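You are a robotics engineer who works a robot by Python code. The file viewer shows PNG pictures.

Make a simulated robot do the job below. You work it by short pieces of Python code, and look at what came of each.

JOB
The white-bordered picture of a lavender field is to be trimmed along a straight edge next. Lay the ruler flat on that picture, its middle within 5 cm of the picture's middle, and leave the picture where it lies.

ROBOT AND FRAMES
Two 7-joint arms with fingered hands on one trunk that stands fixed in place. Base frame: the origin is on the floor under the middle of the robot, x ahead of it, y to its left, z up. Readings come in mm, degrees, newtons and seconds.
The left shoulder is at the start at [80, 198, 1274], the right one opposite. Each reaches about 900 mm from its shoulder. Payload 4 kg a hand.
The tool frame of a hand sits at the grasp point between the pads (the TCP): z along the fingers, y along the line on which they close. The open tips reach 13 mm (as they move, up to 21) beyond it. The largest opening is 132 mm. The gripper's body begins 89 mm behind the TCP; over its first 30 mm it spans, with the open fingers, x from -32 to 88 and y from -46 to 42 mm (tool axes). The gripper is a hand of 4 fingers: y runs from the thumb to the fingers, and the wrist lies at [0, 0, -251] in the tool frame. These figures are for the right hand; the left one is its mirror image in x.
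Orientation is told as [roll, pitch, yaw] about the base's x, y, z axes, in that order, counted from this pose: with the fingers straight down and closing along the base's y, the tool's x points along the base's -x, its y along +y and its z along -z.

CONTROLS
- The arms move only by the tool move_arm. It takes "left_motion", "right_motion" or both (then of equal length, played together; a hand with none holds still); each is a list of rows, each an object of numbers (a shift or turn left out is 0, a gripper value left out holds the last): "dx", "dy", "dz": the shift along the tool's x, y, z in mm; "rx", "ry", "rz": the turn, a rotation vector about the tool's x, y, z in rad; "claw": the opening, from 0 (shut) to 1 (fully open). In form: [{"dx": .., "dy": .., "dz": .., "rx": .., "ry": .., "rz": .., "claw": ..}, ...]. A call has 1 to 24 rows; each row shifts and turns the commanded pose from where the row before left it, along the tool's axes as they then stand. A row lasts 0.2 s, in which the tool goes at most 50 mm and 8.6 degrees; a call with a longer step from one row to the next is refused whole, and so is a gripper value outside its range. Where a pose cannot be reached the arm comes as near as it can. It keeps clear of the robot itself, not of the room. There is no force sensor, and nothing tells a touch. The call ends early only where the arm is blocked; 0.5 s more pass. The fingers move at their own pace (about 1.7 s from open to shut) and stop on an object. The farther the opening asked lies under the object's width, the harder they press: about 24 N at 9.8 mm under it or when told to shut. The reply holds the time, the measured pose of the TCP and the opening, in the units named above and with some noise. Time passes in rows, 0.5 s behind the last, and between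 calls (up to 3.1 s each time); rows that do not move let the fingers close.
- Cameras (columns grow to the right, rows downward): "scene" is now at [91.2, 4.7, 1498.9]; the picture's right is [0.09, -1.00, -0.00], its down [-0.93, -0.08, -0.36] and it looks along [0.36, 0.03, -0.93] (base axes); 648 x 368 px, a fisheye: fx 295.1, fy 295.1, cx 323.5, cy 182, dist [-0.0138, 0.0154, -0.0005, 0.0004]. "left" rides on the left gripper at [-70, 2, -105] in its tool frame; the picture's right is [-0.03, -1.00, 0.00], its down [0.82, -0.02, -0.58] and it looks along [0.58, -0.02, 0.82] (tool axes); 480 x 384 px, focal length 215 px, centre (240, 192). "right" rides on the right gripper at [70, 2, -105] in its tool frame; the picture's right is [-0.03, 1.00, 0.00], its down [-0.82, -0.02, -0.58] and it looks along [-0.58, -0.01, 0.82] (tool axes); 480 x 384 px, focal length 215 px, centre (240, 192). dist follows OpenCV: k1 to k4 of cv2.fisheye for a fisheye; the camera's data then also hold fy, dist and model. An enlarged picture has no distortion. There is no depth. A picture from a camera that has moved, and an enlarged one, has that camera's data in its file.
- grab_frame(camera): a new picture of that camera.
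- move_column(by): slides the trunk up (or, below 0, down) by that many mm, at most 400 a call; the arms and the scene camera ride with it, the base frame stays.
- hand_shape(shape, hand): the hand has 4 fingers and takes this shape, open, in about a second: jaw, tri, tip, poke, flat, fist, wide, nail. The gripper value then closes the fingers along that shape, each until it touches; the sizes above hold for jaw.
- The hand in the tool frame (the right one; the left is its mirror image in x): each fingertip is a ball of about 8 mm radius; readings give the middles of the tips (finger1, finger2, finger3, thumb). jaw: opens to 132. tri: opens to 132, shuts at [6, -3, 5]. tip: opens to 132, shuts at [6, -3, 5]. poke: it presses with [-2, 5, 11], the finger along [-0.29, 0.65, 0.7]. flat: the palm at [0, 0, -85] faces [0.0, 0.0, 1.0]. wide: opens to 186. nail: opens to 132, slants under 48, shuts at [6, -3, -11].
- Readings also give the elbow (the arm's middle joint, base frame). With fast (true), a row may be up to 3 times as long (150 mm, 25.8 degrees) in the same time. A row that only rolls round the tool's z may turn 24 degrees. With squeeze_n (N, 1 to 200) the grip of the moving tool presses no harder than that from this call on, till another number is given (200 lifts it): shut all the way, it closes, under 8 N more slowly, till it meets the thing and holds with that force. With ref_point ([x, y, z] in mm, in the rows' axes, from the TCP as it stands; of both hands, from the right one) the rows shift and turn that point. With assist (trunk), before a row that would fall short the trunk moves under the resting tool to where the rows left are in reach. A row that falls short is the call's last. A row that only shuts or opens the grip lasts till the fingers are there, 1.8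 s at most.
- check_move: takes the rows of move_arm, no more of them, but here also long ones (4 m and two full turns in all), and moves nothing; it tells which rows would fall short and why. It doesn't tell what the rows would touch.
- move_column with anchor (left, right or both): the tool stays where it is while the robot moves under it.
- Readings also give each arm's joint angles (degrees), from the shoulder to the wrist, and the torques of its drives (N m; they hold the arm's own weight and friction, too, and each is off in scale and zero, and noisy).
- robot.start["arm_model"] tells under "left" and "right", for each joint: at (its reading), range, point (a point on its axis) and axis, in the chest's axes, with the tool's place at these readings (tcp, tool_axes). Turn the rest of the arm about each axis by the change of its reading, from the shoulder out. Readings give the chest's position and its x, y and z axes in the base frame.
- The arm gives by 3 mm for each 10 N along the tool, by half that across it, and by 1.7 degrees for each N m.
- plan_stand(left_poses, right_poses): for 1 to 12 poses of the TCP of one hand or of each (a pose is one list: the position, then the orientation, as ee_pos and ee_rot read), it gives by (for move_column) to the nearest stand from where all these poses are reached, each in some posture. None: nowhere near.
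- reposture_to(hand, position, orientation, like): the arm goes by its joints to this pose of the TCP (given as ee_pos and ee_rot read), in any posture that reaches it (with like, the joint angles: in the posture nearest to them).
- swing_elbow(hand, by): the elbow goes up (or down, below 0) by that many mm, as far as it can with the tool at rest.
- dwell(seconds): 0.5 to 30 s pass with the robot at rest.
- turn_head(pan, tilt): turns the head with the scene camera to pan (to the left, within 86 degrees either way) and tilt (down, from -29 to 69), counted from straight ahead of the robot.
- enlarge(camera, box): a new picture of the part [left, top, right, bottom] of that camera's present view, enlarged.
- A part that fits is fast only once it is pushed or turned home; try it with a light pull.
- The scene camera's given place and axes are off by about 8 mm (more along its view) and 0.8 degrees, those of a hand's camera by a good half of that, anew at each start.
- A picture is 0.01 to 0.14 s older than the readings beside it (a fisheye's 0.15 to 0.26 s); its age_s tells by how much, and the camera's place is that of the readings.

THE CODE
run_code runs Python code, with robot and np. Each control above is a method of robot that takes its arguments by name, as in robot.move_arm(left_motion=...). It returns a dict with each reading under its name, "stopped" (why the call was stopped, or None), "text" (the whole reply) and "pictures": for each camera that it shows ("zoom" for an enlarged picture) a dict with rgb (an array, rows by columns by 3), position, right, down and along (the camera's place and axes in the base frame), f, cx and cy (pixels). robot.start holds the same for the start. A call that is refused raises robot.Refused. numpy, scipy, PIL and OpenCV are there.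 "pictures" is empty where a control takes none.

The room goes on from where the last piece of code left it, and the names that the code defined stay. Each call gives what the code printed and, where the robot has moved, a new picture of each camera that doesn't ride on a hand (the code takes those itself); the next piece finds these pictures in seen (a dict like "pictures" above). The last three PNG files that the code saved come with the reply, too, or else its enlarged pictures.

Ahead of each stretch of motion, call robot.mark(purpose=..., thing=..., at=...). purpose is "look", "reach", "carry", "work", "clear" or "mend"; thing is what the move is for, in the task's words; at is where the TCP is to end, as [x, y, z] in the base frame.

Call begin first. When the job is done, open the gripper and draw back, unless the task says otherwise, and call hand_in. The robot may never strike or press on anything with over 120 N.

Request:
begin()

```text
The code runs in /workdir/runs/start0.
time: 0.0
left_ee_pos: [381.2, 78.1, 901.5]
left_ee_rot: [0.1, 0.2, -0.1]
left_opening: 131.7
left_shape: jaw
left_fingertips: [[-18.3, 73.9, 4.9], [18.4, 74.4, 5.4], [18.4, -74.3, 5.3], [-18.6, -74.1, 5.1]]
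left_joint angles: [-21.8, -39.3, 82.5, 73.9, 108.9, 160.5, -139.2]
left_joint torques: [0.48, 4.13, 10.96, 7.78, 0.17, 0.02, 0.02]
left_elbow: [113.1, 185.0, 1046.8]
right_ee_pos: [402.4, -224.0, 931.9]
right_ee_rot: [0.0, 0.1, 0.0]
right_opening: 131.7
right_shape: jaw
right_fingertips: [[18.0, 74.3, 5.2], [-17.4, 73.7, 5.3], [-17.9, -73.4, 4.3], [17.5, -74.4, 4.3]]
right_joint angles: [4.6, -44.0, 93.9, 68.2, 105.8, 163.9, 11.3]
right_joint torques: [-0.19, 4.54, 10.2, 4.99, -0.02, -0.09, 0.03]
right_elbow: [116.1, -199.2, 1075.0]
trunk travel left (down, up): [-683.0, 157.0]
chest position: [1.7, -0.4, 1273.3]
chest axes: [[1.0, 0.0, -0.0012], [0.0, 1.0, 0.0003], [0.0012, -0.0003, 1.0]]
head pan, tilt: [4.9, 68.8]
at 0 s; pictures: scene
```

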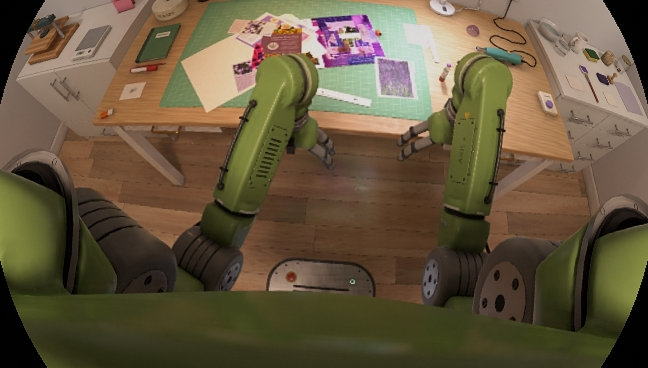

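```python
from PIL import Image
import json
print({k:v for k,v in robot.start.items() if k not in ('pictures','text')})
def save(p,name,scale=1):
    im=Image.fromarray(p['rgb'])
    if scale!=1: im=im.resize((im.width*scale,im.height*scale),Image.LANCZOS)
    im.save(name)
def info(p): return {k:(np.round(v,4).tolist() if hasattr(v,'shape') or isinstance(v,(list,tuple)) else v) for k,v in p.items() if k!='rgb'}
print(info(robot.start['pictures']['scene']))
z=robot.enlarge(camera='scene',box=[280,10,460,130])['pictures']['zoom']; save(z,'z1.png'); print(info(z), z['rgb'].shape)
l=robot.grab_frame(camera='left')['pictures']['left']; save(l,'l.png',2); print(info(l))
r=robot.grab_frame(camera='right')['pictures']['right']; save(r,'r.png',2); print(info(r))
```

```text
{'stopped': None, 'time': 0.0, 'left_ee_pos': [381.2, 78.1, 901.5], 'left_ee_rot': [0.1, 0.2, -0.1], 'left_opening': 131.7, 'left_shape': 'jaw', 'left_fingertips': [[-18.3, 73.9, 4.9], [18.4, 74.4, 5.4], [18.4, -74.3, 5.3], [-18.6, -74.1, 5.1]], 'left_joint angles': [-21.8, -39.3, 82.5, 73.9, 108.9, 160.5, -139.2], 'left_joint torques': [0.48, 4.13, 10.96, 7.78, 0.17, 0.02, 0.02], 'left_elbow': [113.1, 185.0, 1046.8], 'right_ee_pos': [402.4, -224.0, 931.9], 'right_ee_rot': [0.0, 0.1, 0.0], 'right_opening': 131.7, 'right_shape': 'jaw', 'right_fingertips': [[18.0, 74.3, 5.2], [-17.4, 73.7, 5.3], [-17.9, -73.4, 4.3], [17.5, -74.4, 4.3]], 'right_joint angles': [4.6, -44.0, 93.9, 68.2, 105.8, 163.9, 11.3], 'right_joint torques': [-0.19, 4.54, 10.2, 4.99, -0.02, -0.09, 0.03], 'right_elbow': [116.1, -199.2, 1075.0], 'trunk travel left (down, up)': [-683.0, 157.0], 'chest position': [1.7, -0.4, 1273.3], 'chest axes': [[1.0, 0.0, -0.0012], [0.0, 1.0, 0.0003], [0.0012, -0.0003, 1.0]], 'head pan, tilt': [4.9, 68.8], 'arm_model':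 {'left': {'at': [-21.83, -39.27, 82.48, 73.95, 108.89, 160.54, -139.24], 'range': [[-107.0, 107.0], [-66.0, 124.0], [-26.0, 95.0], [2.0, 147.0], [-164.0, 164.0], [-164.0, 164.0], [-172.0, 172.0]], 'point': [[78.4, 197.9, 100.2], [78.5, 197.8, 0.2], [-20.0, 237.3, -130.0], [111.2, 184.8, -227.5], [207.1, 146.4, -214.9], [378.4, 77.7, -119.9], [378.5, 77.8, -189.9]], 'axis': [[-0.0012, 0.0003, 1.0], [-0.3719, -0.9283, -0.0002], [-0.3719, -0.9283, -0.0002], [-0.3719, -0.9283, -0.0002], [-0.8254, 0.3308, -0.4576], [-0.6566, 0.5649, 0.4997], [-0.0011, -0.0004, 1.0]], 'slides': [False, False, False, False, False, False, False], 'tcp': [378.7, 77.8, -371.3], 'tool_axes': [[-1.0, -0.0004, -0.0011], [-0.0004, 1.0, 0.0004], [0.0011, 0.0004, -1.0]]}, 'right': {'at': [4.56, -44.04, 93.91, 68.18, 105.83, 163.87, 11.27], 'range': [[-107.0, 107.0], [-66.0, 124.0], [-26.0, 95.0], [2.0, 147.0], [-164.0, 164.0], [-164.0, 164.0], [-172.0, 172.0]], 'point': [[78.4, -197.2, 100.3], [78.5, -197.2, 0.3], [-37.7, -188.0, -120.6], [113.5, -200.0, -201.1], [216.3, -208.2, -186.9], [398.7, -222.8, -89.1], [398.8, -222.8, -159.1]], 'axis': [[0.0012, -0.0003, -1.0], [-0.0795, -0.9968, 0.0002], [-0.0795, -0.9968, 0.0002], [-0.0795, -0.9968, 0.0002], [0.8792, -0.07, 0.4712], [0.8499, 0.1691, -0.4992], [0.0012, -0.0002, -1.0]], 'slides': [False, False, False, False, False, False, False], 'tcp': [399.0, -222.8, -340.5], 'tool_axes': [[-1.0, 0.0001, -0.0012], [0.0001, 1.0, -0.0002], [0.0012, -0.0002, -1.0]]}}}
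{'position': [91.2, 4.7, 1498.9], 'right': [0.0854, -0.9963, -0.0003], 'down': [-0.9291, -0.0795, -0.3613], 'along': [0.36, 0.0312, -0.9324], 'f': 295.1, 'cx': 323.5, 'cy': 182.0, 'fy': 295.1, 'dist': [-0.0138, 0.0154, -0.0005, 0.0004], 'model': 'fisheye', 'age_s': 0.245}
{'position': [91.2, 4.7, 1498.9], 'right': [0.0854, -0.9963, -0.0003], 'down': [-0.9291, -0.0795, -0.3613], 'along': [0.36, 0.0312, -0.9324], 'f': 871.6, 'cx': 147.1, 'cy': 717.8, 'age_s': 0.245} (648, 648, 3)
{'position': [451.1, 80.3, 1005.6], 'right': [0.0242, -0.9997, -0.0012], 'down': [-0.815, -0.0204, 0.5791], 'along': [-0.5789, -0.013, -0.8153], 'f': 214.7, 'cx': 240.0, 'cy': 192.0, 'age_s': 0.042}
{'position': [332.8, -222.5, 1037.9], 'right': [0.0249, 0.9997, 0.0026], 'down': [0.8171, -0.0218, 0.576], 'along': [0.5759, -0.0122, -0.8175], 'f': 214.7, 'cx': 240.0, 'cy': 192.0, 'age_s': 0.029}
at 0 s; pictures: z1.png, l.png, r.png
```

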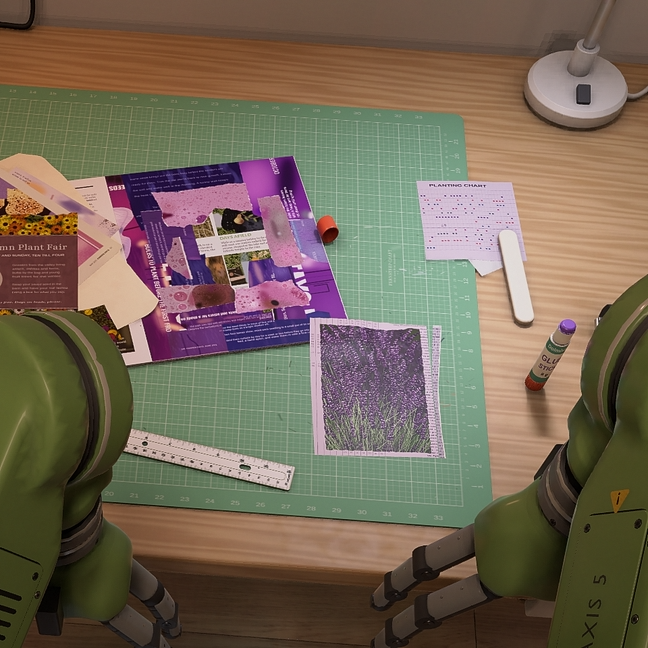

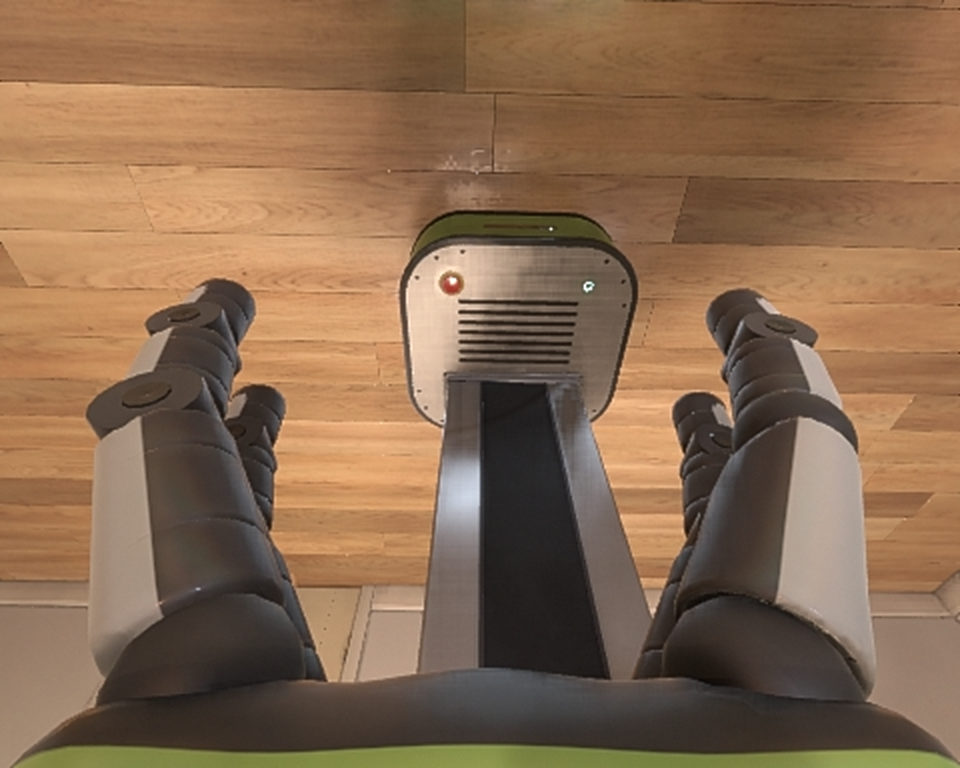

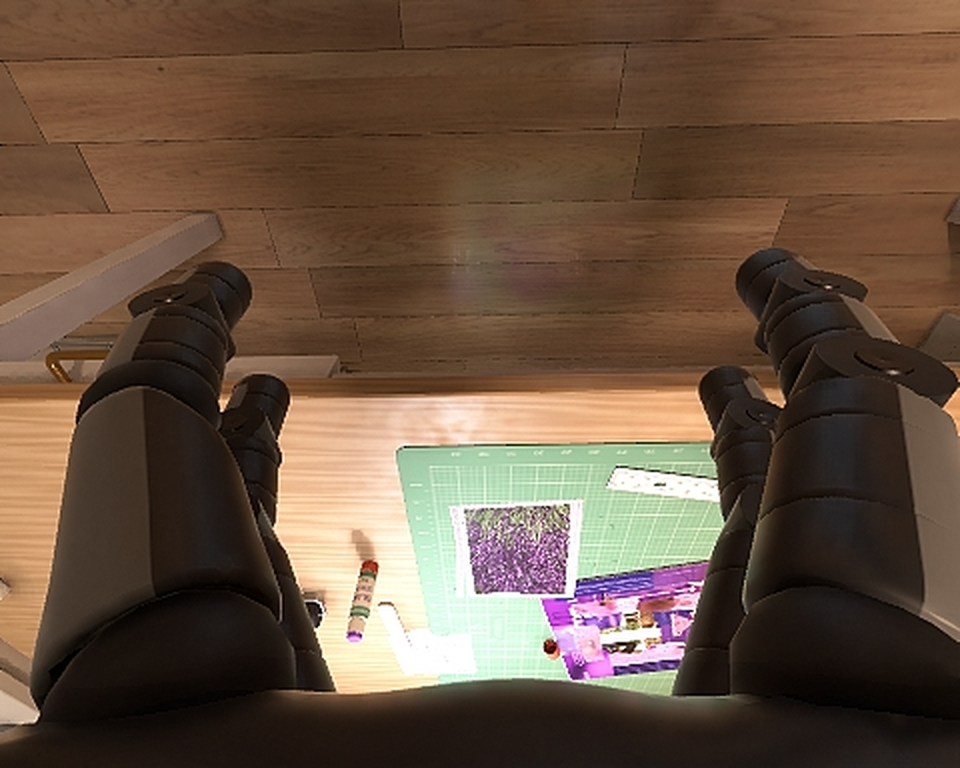

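```python
zs=robot.enlarge(camera='scene',box=[305,45,425,125])['pictures']['zoom']; save(zs,'z1.png'); print(info(zs), zs['rgb'].shape)
zr=robot.enlarge(camera='right',box=[190,205,370,345])['pictures']['zoom']; save(zr,'z2.png'); print(info(zr), zr['rgb'].shape)
zl=robot.enlarge(camera='scene',box=[130,0,330,130])['pictures']['zoom']; save(zl,'z3.png'); print(info(zl), zl['rgb'].shape)
```

```text
{'position': [91.2, 4.7, 1498.9], 'right': [0.0854, -0.9963, -0.0003], 'down': [-0.9291, -0.0795, -0.3613], 'along': [0.36, 0.0312, -0.9324], 'f': 1416.4, 'cx': 96.0, 'cy': 835.2, 'age_s': 0.245} (648, 648, 3)
{'position': [332.8, -222.5, 1037.9], 'right': [0.0249, 0.9997, 0.0026], 'down': [0.8171, -0.0218, 0.576], 'along': [0.5759, -0.0122, -0.8175], 'f': 572.5, 'cx': 133.3, 'cy': -29.3, 'age_s': 0.029} (384, 480, 3)
{'position': [91.2, 4.7, 1498.9], 'right': [0.0854, -0.9963, -0.0003], 'down': [-0.9291, -0.0795, -0.3613], 'along': [0.36, 0.0312, -0.9324], 'f': 685.5, 'cx': 630.4, 'cy': 681.5, 'age_s': 0.245} (648, 648, 3)
at 0 s; pictures: z1.png, z2.png, z3.png
```

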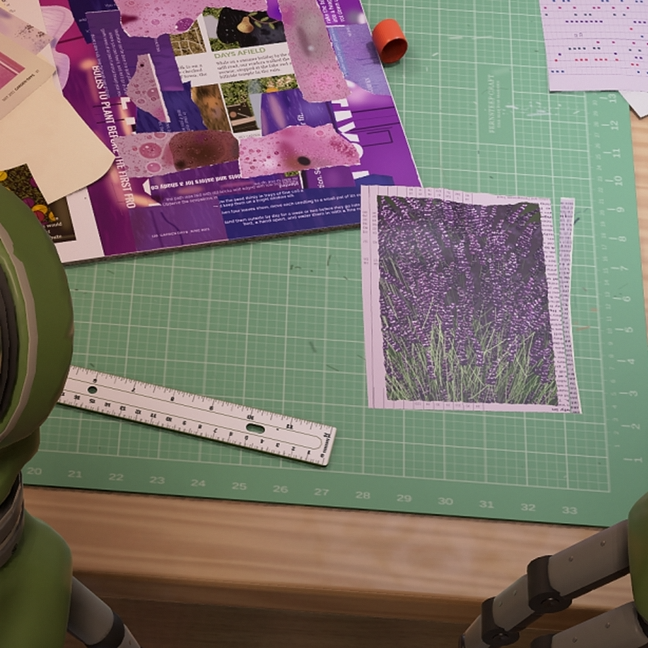

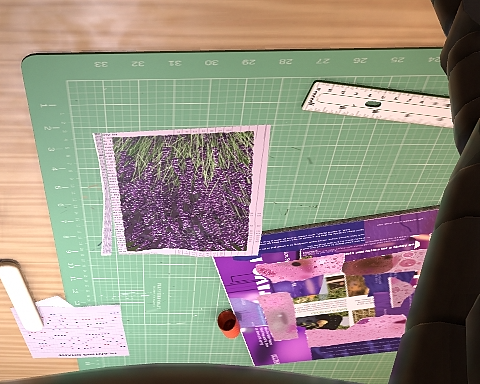

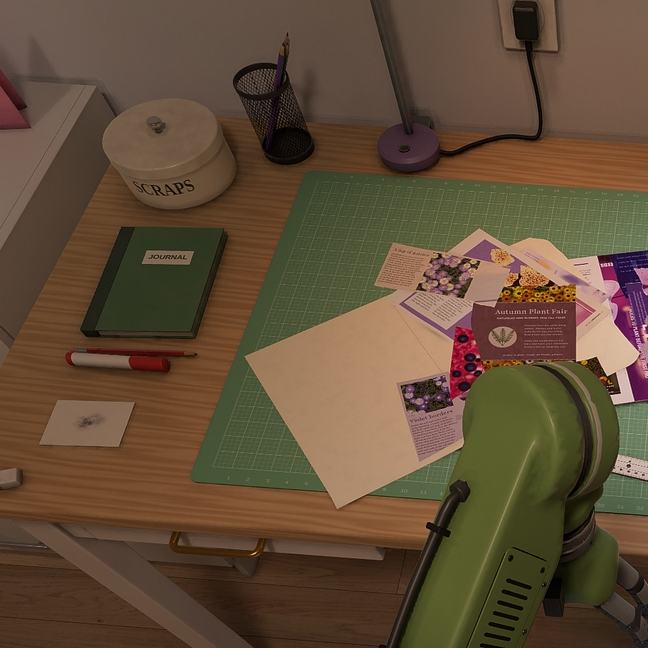

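```python
def ray(p,u,v):
    d=np.array(p['along'])+np.array(p['right'])*(u-p['cx'])/p['f']+np.array(p['down'])*(v-p['cy'])/p['f']
    return np.array(p['position'],float), d/np.linalg.norm(d)
def tri(rs):
    A=np.zeros((3,3));b=np.zeros(3)
    for o,d in rs:
        M=np.eye(3)-np.outer(d,d);A+=M;b+=M@o
    x=np.linalg.solve(A,b)
    return x,[np.linalg.norm(np.cross(x-o,d)) for o,d in rs]
def onz(p,u,v,z):
    o,d=ray(p,u,v);return o+d*(z-o[2])/d[2]
pairs=[((368,408),(271,125)),((580,414),(93,133)),((574,198),(103,256)),((361,185),(258,255)),((328,465),(315,81)),((336,428),(301,109)),((255,427),(373,103)),((569,510),(102,64)),((321,493),(329,60))]
for a,b in pairs:
    x,e=tri([ray(zs,*a),ray(zr,*b)]);print(np.round(x,1),np.round(e,1))
for z in (720,730,740,750,760,770,780):
    print(z, np.linalg.norm(onz(zs,569,510,z)-onz(zs,75,474,z))/12, np.linalg.norm(onz(zr,102,64,z)-onz(zr,399,57,z))/8)
```

```text
[ 699.  -121.2  736.2] [0.3 0.3]
[ 715.3 -263.8  726.3] [1.1 1.1]
[ 894.7 -264.7  733.2] [1.6 1.6]
[ 885.9 -113.1  740.1] [0.4 0.4]
[648.6 -95.4 739.2] [1.6 1.6]
[ 680.3 -100.4  737.1] [0.7 0.7]
[673.4 -47.5 739.7] [1.7 1.7]
[ 639.3 -253.2  724.8] [0.3 0.3]
[623.1 -90.8 744.1] [1.9 1.9]
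720 26.75910029603519 28.296871560259103
730 26.415550414201387 27.406752920427106
740 26.07200053236758 26.516634280595113
750 25.728450650533773 25.62651564076312
760 25.384900768699964 24.736397000931127
770 25.04135088686616 23.84627836109913
780 24.697801005032357 22.956159721267134
at 0 s; pictures: none, as the robot has not moved
```

```python
za=robot.enlarge(camera='scene',box=[312,75,380,118])['pictures']['zoom']; save(za,'z1.png'); print(info(za))
zb=robot.enlarge(camera='scene',box=[360,42,430,108])['pictures']['zoom']; save(zb,'z2.png'); print(info(zb))
zc=robot.enlarge(camera='right',box=[290,215,370,275])['pictures']['zoom']; save(zc,'z3.png',2); print(info(zc))
for z in (740,755):
    print(z)
    for n,a in dict(pnl=(368,408),pnr=(580,414),pfr=(574,198),pfl=(361,185),rn=(328,465),rf=(336,428),h1=(255,427),h2=(93,389),edge=(250,585)).items():
        print(n,np.round(onz(zs,*a,z),1))
from scipy.spatial.transform import Rotation as Rot
R0=np.diag([-1.,1,-1])
def Rm(rpy): return Rot.from_euler('xyz',rpy,degrees=True).as_matrix()@R0
def rpy(R): return Rot.from_matrix(R@R0.T).as_euler('xyz',degrees=True)
for t in (0,10,15,20,25):
    print(t,robot.plan_stand(right_poses=[[680,50,755,0,-t,80]])['text'], robot.plan_stand(right_poses=[[775,-195,755,0,-t,0]])['text'])
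print(Rm([0,-20,0]))
```

```text
{'position': [91.2, 4.7, 1498.9], 'right': [0.0854, -0.9963, -0.0003], 'down': [-0.9291, -0.0795, -0.3613], 'along': [0.36, 0.0312, -0.9324], 'f': 2417.3, 'cx': 127.3, 'cy': 1056.1, 'age_s': 0.245}
{'position': [91.2, 4.7, 1498.9], 'right': [0.0854, -0.9963, -0.0003], 'down': [-0.9291, -0.0795, -0.3613], 'along': [0.36, 0.0312, -0.9324], 'f': 2273.3, 'cx': -289.6, 'cy': 1232.9, 'age_s': 0.245}
{'position': [332.8, -222.5, 1037.9], 'right': [0.0249, 0.9997, 0.0026], 'down': [0.8171, -0.0218, 0.576], 'along': [0.5759, -0.0122, -0.8175], 'f': 1288.2, 'cx': -300.0, 'cy': -126.0, 'age_s': 0.029}
740
pnl [ 696.3 -120.8  740. ]
pnr [ 703.3 -258.   740. ]
pfr [ 886.4 -260.7  740. ]
pfl [ 885.6 -112.8  740. ]
rn [649.8 -96.  740. ]
rf [ 678.8 -100.4  740. ]
h1 [675.1 -48.2 740. ]
h2 [696.1  58.8 740. ]
edge [557.2 -50.4 740. ]
755
pnl [ 684.4 -118.3  755. ]
pnr [ 691.2 -252.8  755. ]
pfr [ 870.7 -255.4  755. ]
pfl [ 869.9 -110.5  755. ]
rn [638.7 -94.  755. ]
rf [667.2 -98.3 755. ]
h1 [663.6 -47.1 755. ]
h2 [684.2  57.7 755. ]
edge [548.  -49.3 755. ]
0 by: None by: None
10 by: None by: None
15 by: None by: None
20 by: -200.0 by: -300.0
25 by: -300.0 by: -300.0
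[[-0.93969262  0.          0.34202014]
 [ 0.          1.          0.        ]
 [-0.34202014  0.         -0.93969262]]
at 0 s; pictures: scene, z1.png, z2.png, z3.png
```

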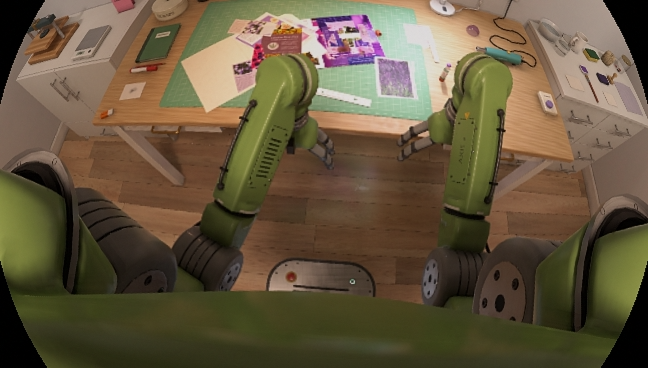

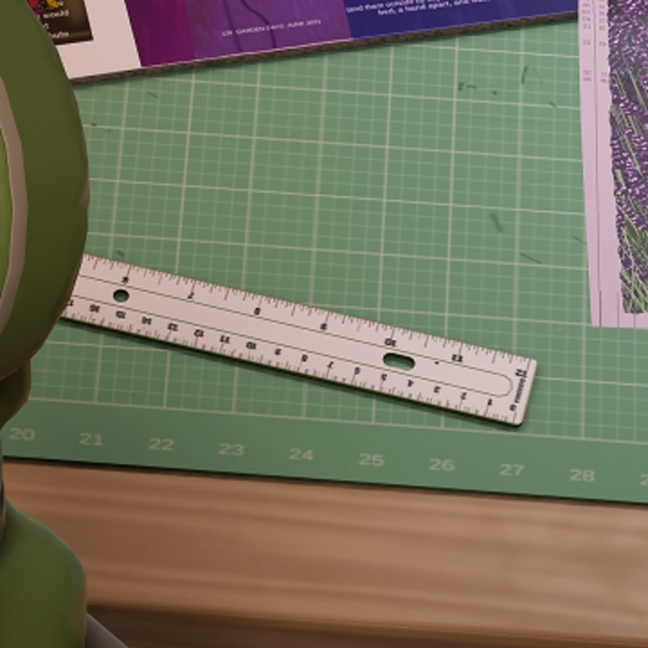

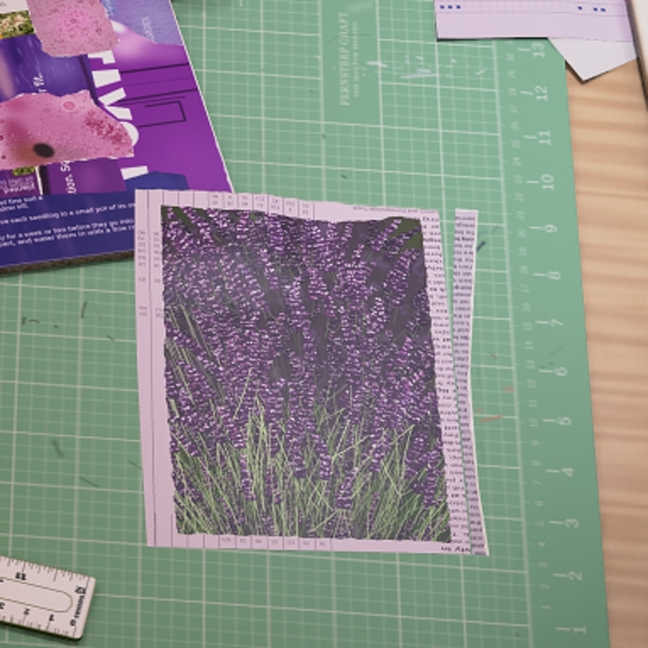

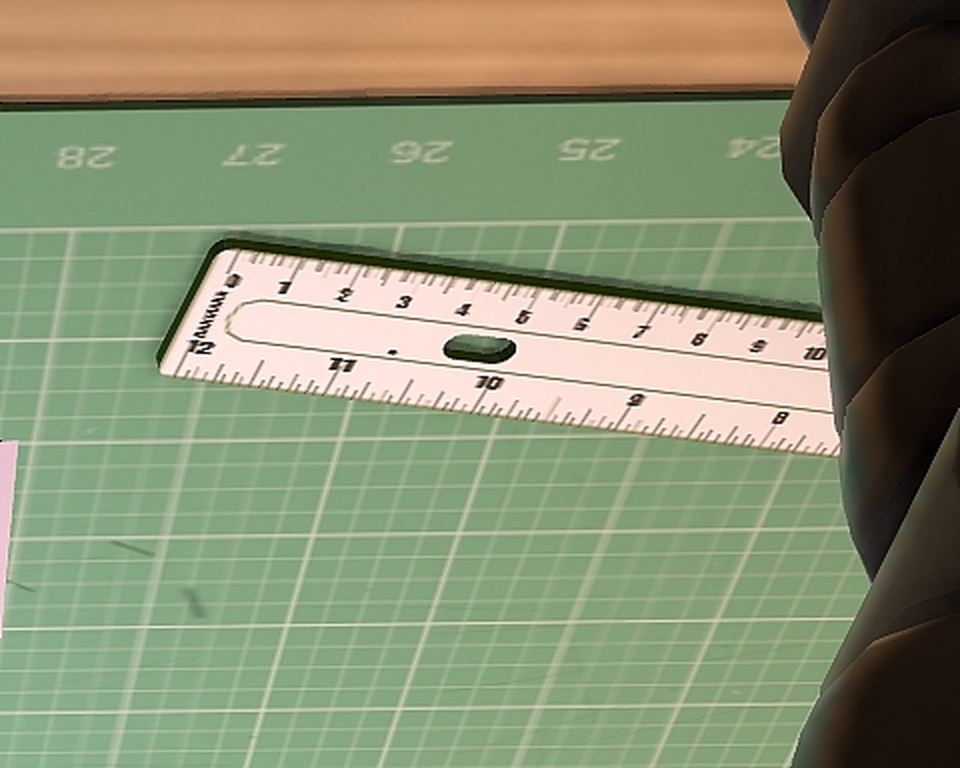

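```python
def rows_to(p0,Ra,p1,Rb,claw=None):
    d=Ra.T@(np.array(p1,float)-np.array(p0,float)); rv=Rot.from_matrix(Ra.T@Rb).as_rotvec()
    r=dict(dx=d[0],dy=d[1],dz=d[2],rx=rv[0],ry=rv[1],rz=rv[2])
    r={k:float(v) for k,v in r.items()}
    if claw is not None: r['claw']=claw
    return r
p0=np.array(robot.start['right_ee_pos']);Ra=Rm(robot.start['right_ee_rot'])
for x in (690,700,710,720):
    pm=[600,-198,980]
    print(x,robot.check_move(right_motion=[rows_to(p0,Ra,pm,R0),rows_to(pm,R0,[x,-198,1020],R0)])['text'])
import cv2
def proj(p,X):
    X=np.asarray(X,float)-np.array(p['position'])
    z=X@np.array(p['along'])
    return np.stack([p['cx']+p['f']*(X@np.array(p['right']))/z,p['cy']+p['f']*(X@np.array(p['down']))/z],-1)
def topview(p,z,xr,yr,s=2):
    xs=np.arange(xr[1],xr[0],-1/s);ys=np.arange(yr[1],yr[0],-1/s)
    X=np.stack(list(np.meshgrid(xs,ys,indexing='ij'))+[np.full((len(xs),len(ys)),z)],-1)
    uv=proj(p,X).astype(np.float32)
    return cv2.remap(p['rgb'],uv[...,0],uv[...,1],cv2.INTER_CUBIC)
Image.fromarray(topview(zs,755,(560,1000),(-340,120))).save('z1.png')
Image.fromarray(topview(zr,755,(560,1000),(-340,120))).save('z2.png')
```

```text
690 every row is in reach
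right fingertips at the last pose, as now bent (base frame): [[670.0, -123.0, 1016.0], [706.0, -123.0, 1016.0], [706.0, -271.0, 1016.0], [670.0, -271.0, 1016.0]]
700 every row is in reach
right fingertips at the last pose, as now bent (base frame): [[680.0, -123.0, 1016.0], [716.0, -123.0, 1016.0], [716.0, -271.0, 1016.0], [680.0, -271.0, 1016.0]]
710 every row is in reach
right fingertips at the last pose, as now bent (base frame): [[690.0, -123.0, 1016.0], [726.0, -123.0, 1016.0], [726.0, -271.0, 1016.0], [690.0, -271.0, 1016.0]]
720 every row is in reach
right fingertips at the last pose, as now bent (base frame): [[700.0, -123.0, 1016.0], [736.0, -123.0, 1016.0], [736.0, -271.0, 1016.0], [700.0, -271.0, 1016.0]]
at 0 s; pictures: scene, z1.png, z2.png
```

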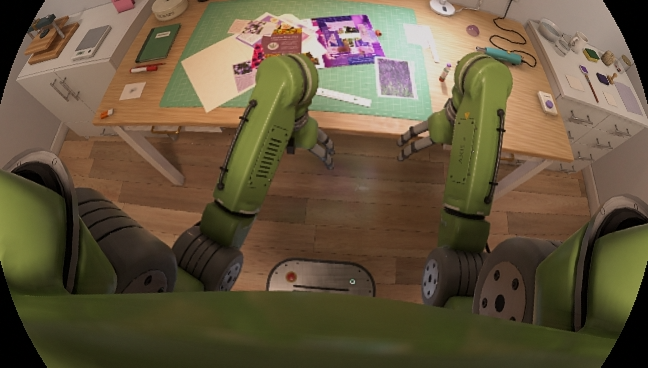

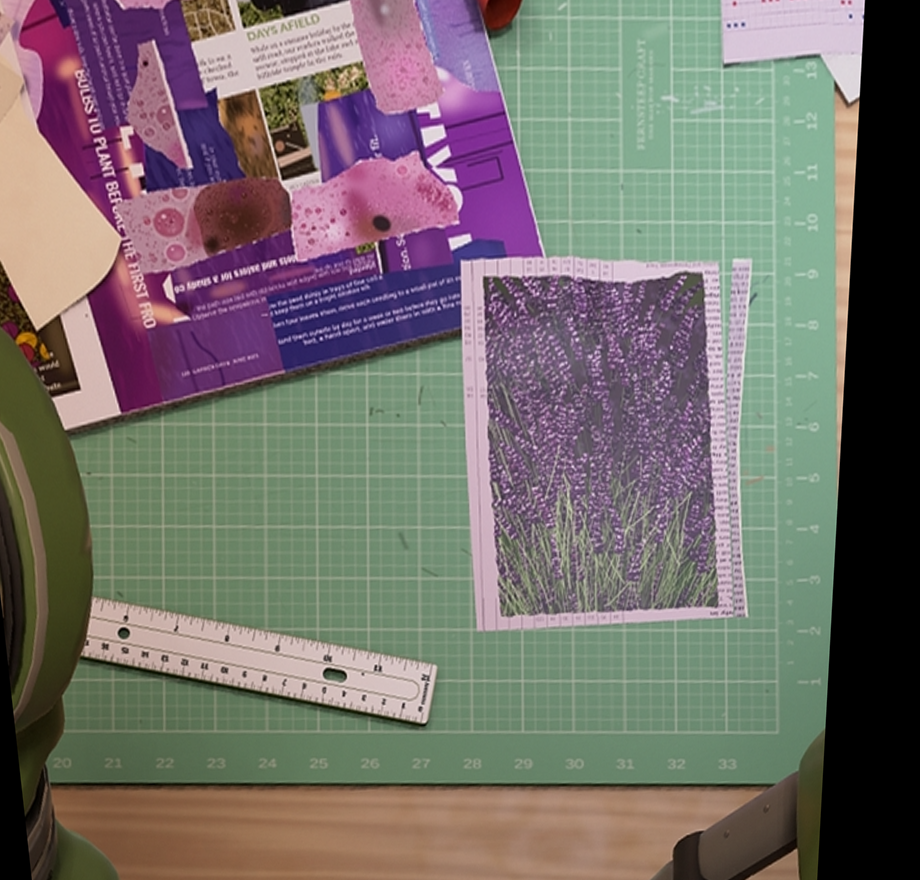

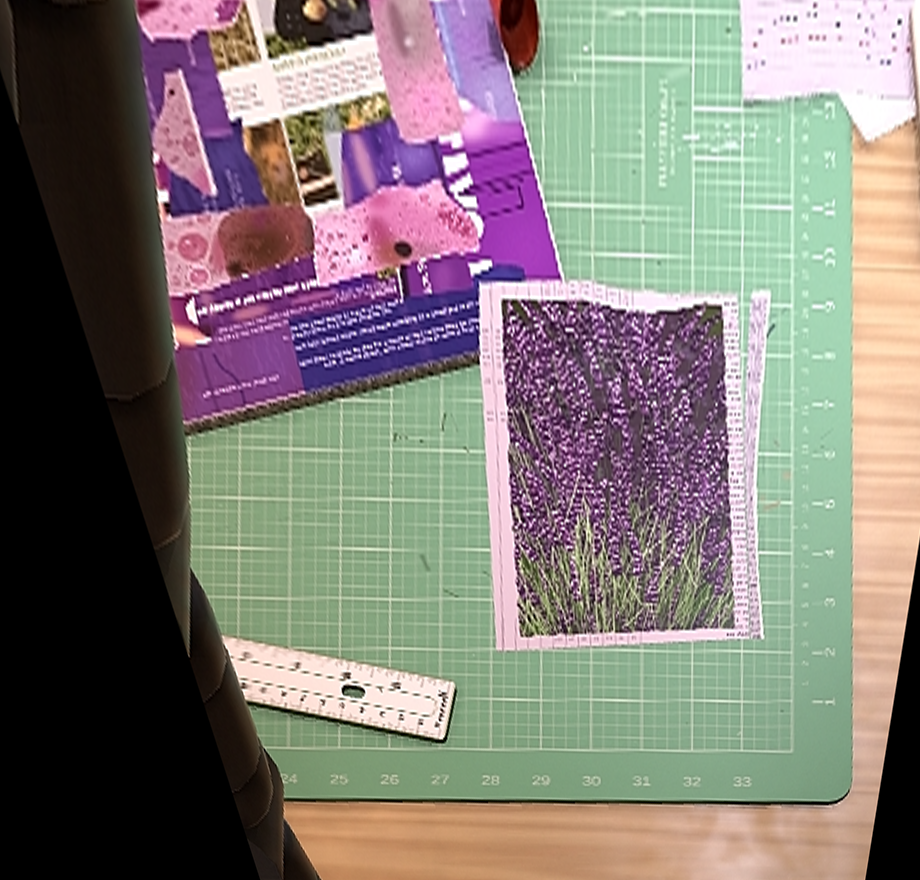

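```python
from scipy.spatial.transform import Slerp
from scipy.interpolate import CubicSpline, PchipInterpolator
cmd={'p':np.array(robot.start['right_ee_pos'],float),'R':Rm(robot.start['right_ee_rot'])}
def mkrows(poses,claws=None):
    p,R=cmd['p'],cmd['R'];rows=[]
    for i,(q,Q) in enumerate(poses):
        rows.append(rows_to(p,R,q,Q,None if claws is None else float(claws[i])));p,R=np.array(q,float),Q
    return rows
def ease(n):
    t=np.arange(1,n+1)/n
    return 0.35*t+0.65*(3*t**2-2*t**3)
def line(p1,R1,n,via=None):
    s=ease(n);sl=Slerp([0,1],Rot.from_matrix([cmd['R'],R1]))
    p0=cmd['p'];p1=np.array(p1,float)
    c=(p0+p1)/2 if via is None else np.array(via,float)
    return [((1-t)**2*p0+2*t*(1-t)*c+t*t*p1,sl(min(t,1)).as_matrix()) for t in s]
def show(r):
    for k in ('stopped','time','right_ee_pos','right_ee_rot','right_opening','right_fingertips','right_joint angles','right_joint torques','right_elbow','chest position','left_ee_pos'): print(k,r.get(k))
def go(poses,claws=None,**kw):
    global last
    r=robot.move_arm(right_motion=mkrows(poses,claws),**kw)
    cmd['p'],cmd['R']=np.array(poses[-1][0],float),poses[-1][1]
    last=r;show(r);print('cmd',np.round(cmd['p'],1),np.round(rpy(cmd['R']),1));return r
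Rp=Rm([0,-10,78.8])
pre=[660,35,840]
P=line(pre,Rp,14,via=[560,-110,930])
rows=mkrows(P)
print([ (round(np.linalg.norm([r['dx'],r['dy'],r['dz']])),round(np.degrees(np.linalg.norm([r['rx'],r['ry'],r['rz']])),1)) for r in rows])
print(robot.check_move(right_motion=rows)['text'])
```

```text
[(13, np.float64(2.7)), (20, np.float64(4.1)), (25, np.float64(5.2)), (29, np.float64(6.1)), (32, np.float64(6.8)), (34, np.float64(7.2)), (35, np.float64(7.5)), (36, np.float64(7.5)), (35, np.float64(7.2)), (33, np.float64(6.8)), (30, np.float64(6.1)), (26, np.float64(5.2)), (20, np.float64(4.1)), (14, np.float64(2.7))]
every row is in reach
right fingertips at the last pose, as now bent (base frame): [[582.0, 34.0, 833.0], [589.0, 69.0, 839.0], [734.0, 40.0, 839.0], [727.0, 5.0, 833.0]]
at 0 s; pictures: scene
```

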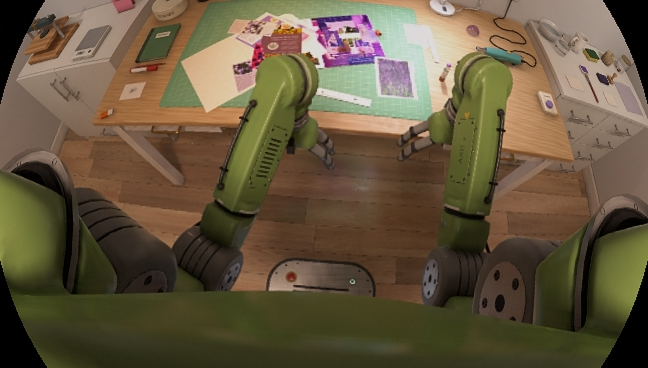

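```python
robot.mark(purpose='reach',thing='ruler',at=[678,52,756])
r=robot.hand_shape(shape='nail',hand='right');show(r)
cl=np.linspace(1,42/132,12).tolist()+[42/132]*3
r=go(P,cl[1:])
h1=robot.grab_frame(camera='right')['pictures']['right'];save(h1,'r.png',2);print(info(h1))
```

```text
stopped None
time 0.9
right_ee_pos [402.4, -224.3, 932.2]
right_ee_rot [0.0, 0.1, 0.0]
right_opening 131.7
right_fingertips [[18.0, 74.3, 5.2], [-17.4, 73.7, 5.3], [-17.9, -73.4, 4.3], [17.5, -74.4, 4.3]]
right_joint angles [4.6, -44.1, 94.1, 67.9, 105.8, 163.9, 11.2]
right_joint torques [-0.12, 4.63, 10.23, 4.92, -0.03, -0.08, 0.04]
right_elbow [117.3, -197.6, 1074.7]
chest position [1.8, -0.4, 1273.3]
left_ee_pos [381.4, 78.4, 901.6]
stopped None
time 4.8
right_ee_pos [659.9, 36.4, 839.9]
right_ee_rot [-0.2, -10.0, 79.2]
right_opening 41.1
right_fingertips [[18.6, 29.5, -10.8], [-18.2, 29.3, -10.8], [-18.2, -28.8, -11.1], [18.4, -29.4, -11.2]]
right_joint angles [-18.6, 48.7, 17.8, 22.8, 157.2, 101.3, -2.3]
right_joint torques [0.07, 19.23, 10.7, 5.06, 0.13, -0.07, -0.02]
right_elbow [358.5, -106.8, 1132.7]
chest position [3.5, 0.5, 1274.8]
left_ee_pos [380.7, 78.2, 900.9]
cmd [660.  35. 840.] [  0.  -10.   78.8]
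{'position': [642.5, -48.9, 932.9], 'right': [-0.9768, 0.214, 0.0006], 'down': [0.1512, 0.6883, 0.7095], 'along': [0.1514, 0.6932, -0.7047], 'f': 214.7, 'cx': 240.0, 'cy': 192.0, 'age_s': 0.019}
at 5 s; pictures: scene, r.png
```

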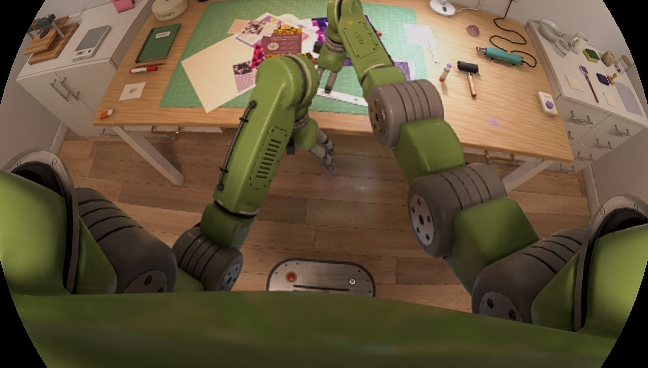

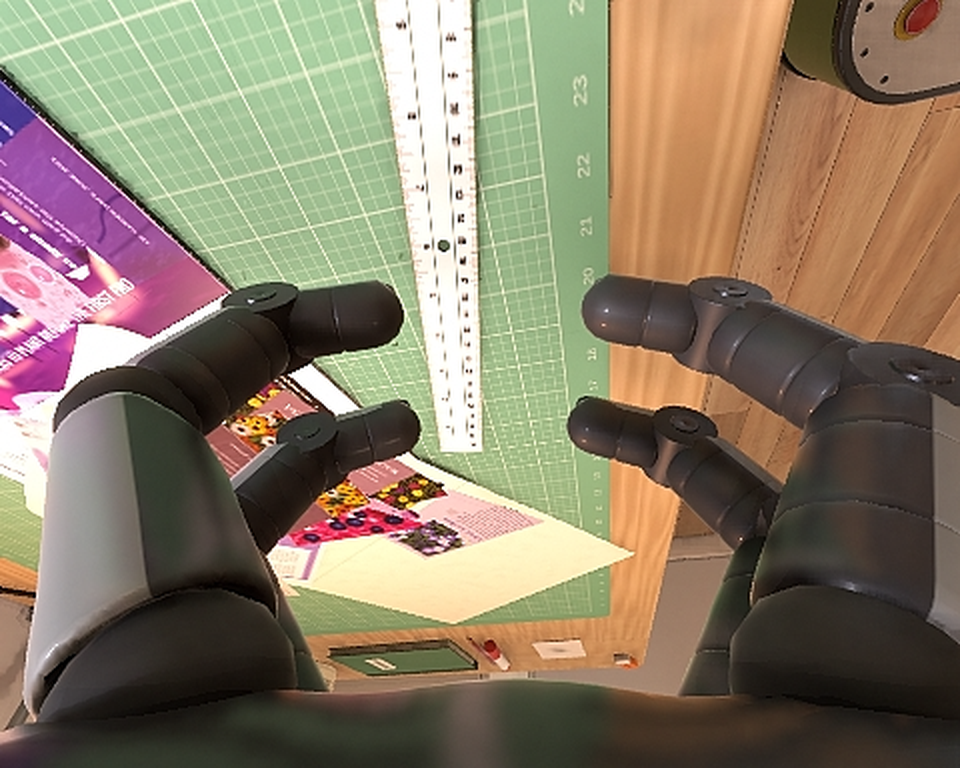

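```python
h1z=robot.enlarge(camera='right',box=[140,0,340,160])['pictures']['zoom'];save(h1z,'z1.png',2);print(info(h1z))
Image.fromarray(topview(h1,755,(570,830),(-60,240),3)).save('z2.png')
h1f=robot.enlarge(camera='right',box=[150,120,350,250])['pictures']['zoom'];save(h1f,'z3.png',2);print(info(h1f))
print(onz(h1,443/2-.25,246/2-.25,758))
```

```text
{'position': [642.5, -48.9, 932.9], 'right': [-0.9768, 0.214, 0.0006], 'down': [0.1512, 0.6883, 0.7095], 'along': [0.1514, 0.6932, -0.7047], 'f': 515.3, 'cx': 240.0, 'cy': 460.8, 'age_s': 0.019}
{'position': [642.5, -48.9, 932.9], 'right': [-0.9768, 0.214, 0.0006], 'down': [0.1512, 0.6883, 0.7095], 'along': [0.1514, 0.6932, -0.7047], 'f': 515.3, 'cx': 216.0, 'cy': 208.8, 'age_s': 0.019}
[677.70803387  35.87223137 758.        ]
at 5 s; pictures: z1.png, z2.png, z3.png
```

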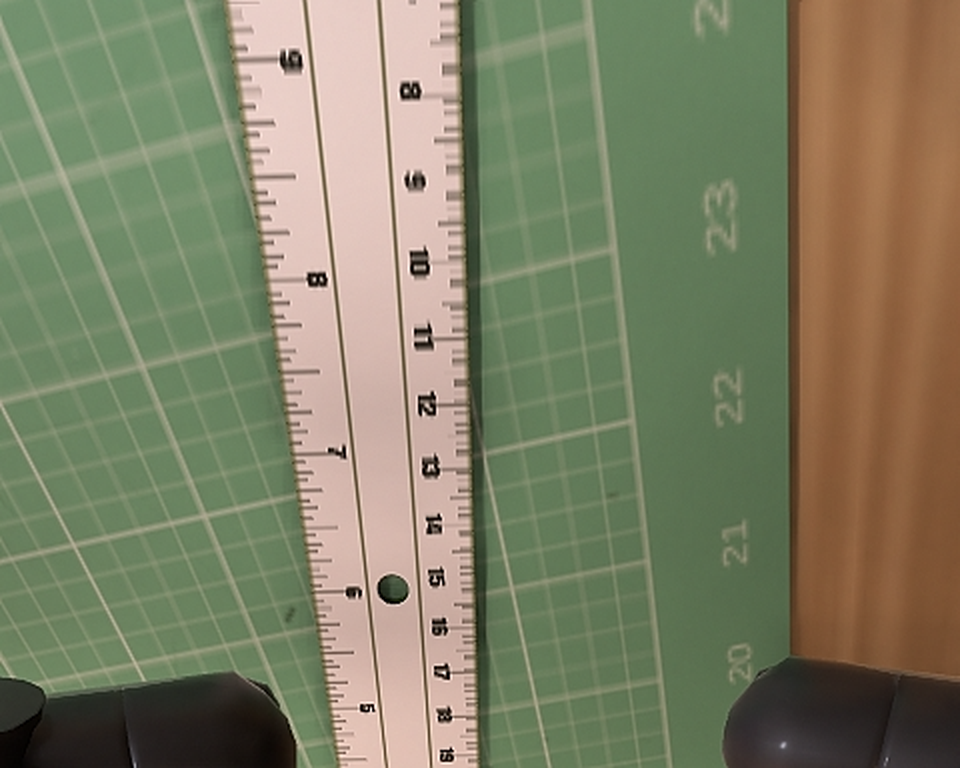

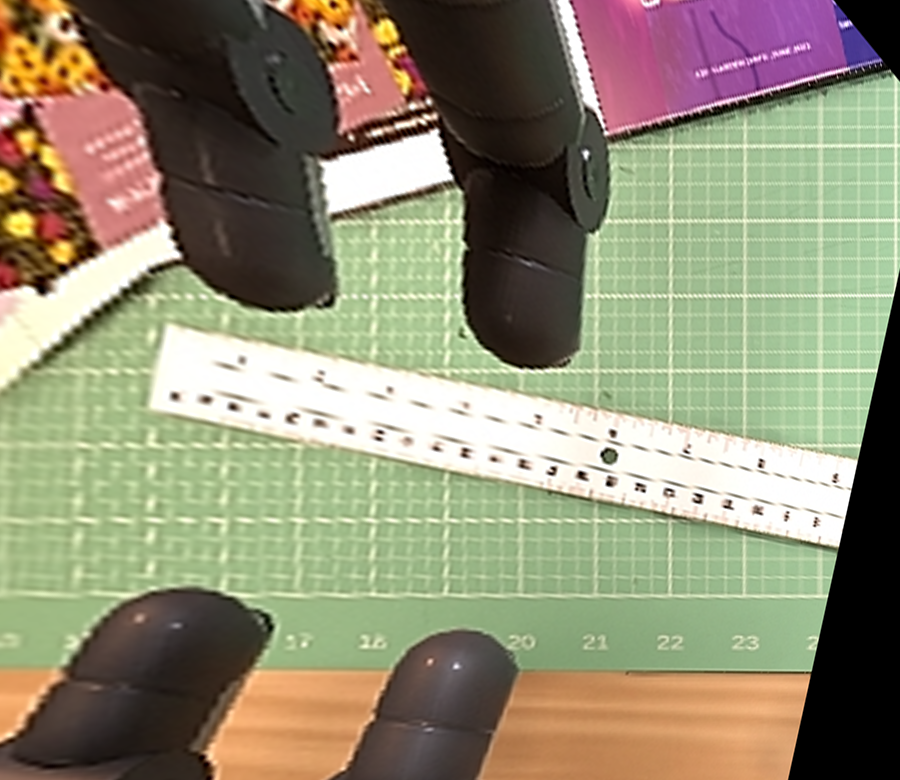

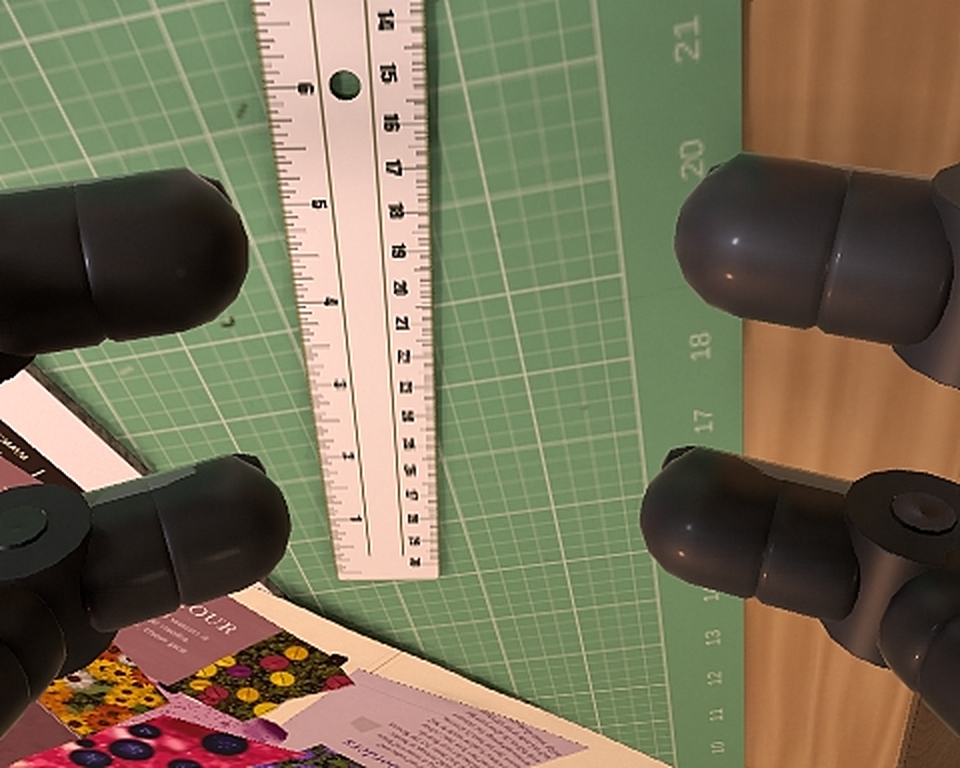

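```python
from scipy.optimize import least_squares
from scipy.ndimage import gaussian_filter, map_coordinates
def gridpt(i,j,g):
    a=np.radians(g[3]);ex=np.array([np.cos(a),np.sin(a),0]);ey=np.array([-np.sin(a),np.cos(a),0])
    return np.array(g[:3])+np.multiply.outer(np.asarray(j,float)*25.4,ex)+np.multiply.outer((21-np.asarray(i,float))*25.4,ey)
def detect(p,guess,ijs,z,half=9,s=4):
    out=[]
    for i,j in ijs:
        x,y=guess(i,j)
        uv=proj(p,[[x-half,y-half,z],[x+half,y+half,z],[x-half,y+half,z],[x+half,y-half,z]])
        H,W=p['rgb'].shape[:2]
        if uv.min()<1 or uv[:,0].max()>W-2 or uv[:,1].max()>H-2: continue
        t=topview(p,z,(x-half,x+half),(y-half,y+half),s).astype(float)
        green=(t[...,1]>t[...,0]+4)&(t[...,1]>t[...,2]+4)&(t[...,1]>60)
        if green.mean()<0.96: continue
        g=t[...,0]
        def pk(a):
            a=gaussian_filter(a,2)-gaussian_filter(a,10);k=int(np.argmax(a[6:-6]))+6
            return k+0.5*(a[k-1]-a[k+1])/(a[k-1]-2*a[k]+a[k+1])
        dx=half-pk(g.mean(1))/s;dy=half-pk(g.mean(0))/s
        if abs(dx)>3.2 or abs(dy)>3.2: continue
        out.append((i,j,*proj(p,[x+dx,y+dy,z])))
    return np.array(out)
ijs=[(i,j) for i in range(15,35) for j in range(0,14)]
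D1=detect(h1,lambda i,j:(631.3+25.07*j,41.3+(21-i)*24.8),ijs,755)
D1z=detect(h1z,lambda i,j:(631.3+25.07*j,41.3+(21-i)*24.8),ijs,755)
D0=detect(zr,lambda i,j:(625+24.9*j-0.015*j*j,-100.5+(27-i)*25.15),ijs,755)
Ds=detect(zs,lambda i,j:(634.5+25.5*j,-90.5+(27-i)*25.58),ijs,755)
print(len(D1),len(D1z),len(D0),len(Ds))
def corr(p,m):
    C=np.stack([p['right'],p['down'],p['along']],1)
    q=dict(p);C2=C@Rot.from_rotvec(np.radians(m[:3])).as_matrix()
    q['position']=np.array(p['position'])+C@np.array(m[3:6]);q['right'],q['down'],q['along']=C2.T
    return q
# fingertip ball centres in h1f (2x picture)
tipsT=np.array([[18.3,-29.2,-11],[-18.3,-29.2,-11],[18.3,29.2,-11],[-18.3,29.2,-11]])
tipuv=np.array([[166,250],[229,513],[757,238],[702,507]])/2-0.25
Rl=Rm(last['right_ee_rot']);pl=np.array(last['right_ee_pos'])
tipsW=pl+tipsT@Rl.T
print(proj(h1f,tipsW)*2)
views=[(h1,D1),(h1z,D1z),(zr,D0)]
def res(x,wt=0.3):
    m=x[:6];g=x[6:10];o=[]
    for k,(p,D) in enumerate(views):
        o.append((proj(corr(p,m),gridpt(D[:,0],D[:,1],g))-D[:,2:]).ravel()*(1.5 if p['f']<300 else 1))
    o.append((proj(corr(h1f,m),tipsW)-tipuv).ravel()*wt)
    o.append(np.array(m[:3])/0.5);o.append(np.array(m[3:])/4)
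    return np.concatenate(o)
for wt in (0,0.3):
    s=least_squares(res,[0]*6+[630,45,753,0],loss='soft_l1',args=(wt,));print(wt,np.round(s.x,2),np.round(np.std(s.fun),2),np.round(proj(corr(h1f,s.x[:6]),tipsW)-tipuv,1).tolist())
M=s.x[:6];G=s.x[6:]
```

```text
27 7 64 75
[[160.76823852 297.41896557]
 [212.83102238 555.29693692]
 [719.10137562 284.28139089]
 [679.84044654 546.19074983]]
0 [-4.2000e-01 -3.2000e-01 -1.0000e-02 -2.8600e+00  3.5000e+00  3.2800e+00
  6.3654e+02  4.8550e+01  7.5312e+02 -2.9000e-01] 0.28 [[10.4, 1.1], [4.1, 5.0], [3.4, -0.1], [7.2, 3.4]]
0.3 [-4.3000e-01 -2.9000e-01 -1.5000e-01 -2.3000e+00  3.9300e+00  3.9800e+00
  6.3626e+02  4.9350e+01  7.5295e+02 -1.2000e-01] 0.36 [[6.7, -1.9], [0.8, 3.2], [1.6, -2.4], [5.2, 2.2]]
at 5 s; pictures: none, as the robot has not moved
```

```python
c=corr(h1z,M)
for z in (755,756):
    E=[onz(c,u/2-.25,v/2-.25,z) for u,v in [(228,0),(333,735),(461,0),(477,740),(393,589)]]
    print(np.round(E,1).tolist())
cz=corr(zc,M);e_end=(onz(cz,222/2,247/2,756)+onz(cz,160/2,372/2,756))/2
cf=corr(h1f,M);e_far=onz(cf,389/2,579/2,756)
print(e_end,e_far,(e_end+e_far)/2,np.linalg.norm(e_end-e_far),np.degrees(np.arctan2(*(e_far-e_end)[[1,0]])))
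c0=corr(zr,M);PC=np.array([onz(c0,*uv,z) for uv,z in [((271,125),753.5),((93,133),753.5),((103,256),753.5),((258,255),758)]]);print(np.round(PC,1),PC.mean(0))
robot.mark(purpose='reach',thing='ruler',at=[673,-6,755])
r=robot.move_column(by=-230,anchor='right');show(r);last=r;print(r['text'][:300])
```

```text
[[681.2, -39.6, 755.0], [704.0, 72.5, 755.0], [651.8, -33.1, 755.0], [675.0, 80.1, 755.0], [682.8, 43.7, 755.0]]
[[681.0, -39.6, 756.0], [703.7, 71.8, 756.0], [651.8, -33.2, 756.0], [674.8, 79.4, 756.0], [682.6, 43.2, 756.0]]
[ 651.97751765 -108.34196447  756.        ] [712.58833105 195.61728065 756.        ] [682.28292435  43.63765809 756.        ] 309.9433712689763 78.7228836802051
[[ 686.4 -130.9  753.5]
 [ 692.7 -265.7  753.5]
 [ 872.4 -268.2  753.5]
 [ 865.  -123.5  758. ]] [ 779.10324543 -197.05715966  754.625     ]
stopped None
time 9.0
right_ee_pos [659.4, 36.5, 840.7]
right_ee_rot [-0.2, -9.9, 79.1]
right_opening 41.1
right_fingertips [[18.6, 29.5, -10.8], [-18.2, 29.3, -10.8], [-18.2, -28.8, -11.1], [18.4, -29.4, -11.2]]
right_joint angles [-18.6, 45.8, 26.9, 25.6, 151.0, 113.8, -7.1]
right_joint torques [-0.32, 19.28, 11.29, 5.23, 0.11, -0.09, 0.02]
right_elbow [356.8, -108.8, 1080.5]
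chest position [3.8, 1.8, 1216.1]
left_ee_pos [381.4, 78.8, 827.3]
time: 9.0
left_ee_pos: [381.4, 78.8, 827.3]
left_ee_rot: [0.0, 0.2, -0.1]
left_opening: 131.7
left_shape: jaw
left_fingertips: [[-18.3, 73.9, 4.9], [18.4, 74.4, 5.4], [18.4, -74.3, 5.3], [-18.6, -74.1, 5.1]]
left_joint angles: [-21.9, -36.6, 75.8, 78.0, 109.0, 160.3, -139.0]
left_joint torques: [0.5
at 9 s; pictures: scene
```

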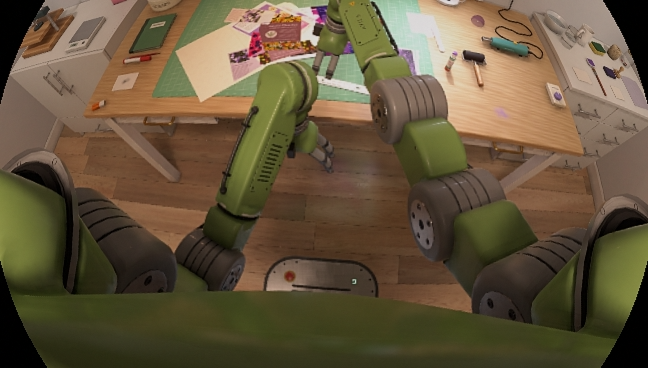

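```python
print(r['text'])
```

```text
time: 9.0
left_ee_pos: [381.4, 78.8, 827.3]
left_ee_rot: [0.0, 0.2, -0.1]
left_opening: 131.7
left_shape: jaw
left_fingertips: [[-18.3, 73.9, 4.9], [18.4, 74.4, 5.4], [18.4, -74.3, 5.3], [-18.6, -74.1, 5.1]]
left_joint angles: [-21.9, -36.6, 75.8, 78.0, 109.0, 160.3, -139.0]
left_joint torques: [0.57, 4.47, 10.4, 7.79, 0.18, -0.01, 0.05]
left_elbow: [108.9, 184.7, 973.4]
right_ee_pos: [659.4, 36.5, 840.7]
right_ee_rot: [-0.2, -9.9, 79.1]
right_opening: 41.1
right_shape: nail
right_fingertips: [[18.6, 29.5, -10.8], [-18.2, 29.3, -10.8], [-18.2, -28.8, -11.1], [18.4, -29.4, -11.2]]
right_joint angles: [-18.6, 45.8, 26.9, 25.6, 151.0, 113.8, -7.1]
right_joint torques: [-0.32, 19.28, 11.29, 5.23, 0.11, -0.09, 0.02]
right_elbow: [356.8, -108.8, 1080.5]
right hand out of reach, approached as far as the arm can: row 1
trunk travel left (down, up): [-625.0, 215.0]
chest position: [3.8, 1.8, 1216.1]
chest axes: [[1.0, 0.0, -0.0025], [0.0, 1.0, -0.0004], [0.0025, 0.0004, 1.0]]
head pan, tilt: [4.9, 68.8]
at 9 s; pictures: none, as the robot has not moved
```

```python
r=robot.move_column(by=-115,anchor='right');last=r;print(r['text'])
```

```text
time: 12.1
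left_ee_pos: [379.3, 78.4, 712.8]
left_ee_rot: [0.0, 0.2, -0.1]
left_opening: 131.7
left_shape: jaw
left_fingertips: [[-18.3, 73.9, 4.9], [18.4, 74.4, 5.4], [18.4, -74.3, 5.3], [-18.6, -74.1, 5.1]]
left_joint angles: [-21.9, -33.8, 69.3, 81.5, 109.5, 159.8, -138.6]
left_joint torques: [0.01, 4.36, 10.11, 8.02, 0.25, 0.0, 0.05]
left_elbow: [111.5, 184.7, 859.3]
right_ee_pos: [659.2, 36.6, 840.4]
right_ee_rot: [-0.1, -9.9, 79.1]
right_opening: 41.1
right_shape: nail
right_fingertips: [[18.6, 29.5, -10.8], [-18.2, 29.3, -10.8], [-18.2, -28.8, -11.1], [18.4, -29.4, -11.2]]
right_joint angles: [-18.6, 49.4, 36.0, 23.2, 141.9, 129.7, -14.8]
right_joint torques: [-0.51, 19.07, 11.18, 5.55, 0.07, 0.03, 0.05]
right_elbow: [361.5, -104.6, 1027.8]
trunk travel left (down, up): [-510.0, 330.0]
chest position: [2.9, -0.1, 1115.0]
chest axes: [[1.0, 0.0, -0.0025], [0.0, 1.0, -0.0004], [0.0025, 0.0004, 1.0]]
head pan, tilt: [4.9, 68.8]
at 12 s; pictures: scene
```

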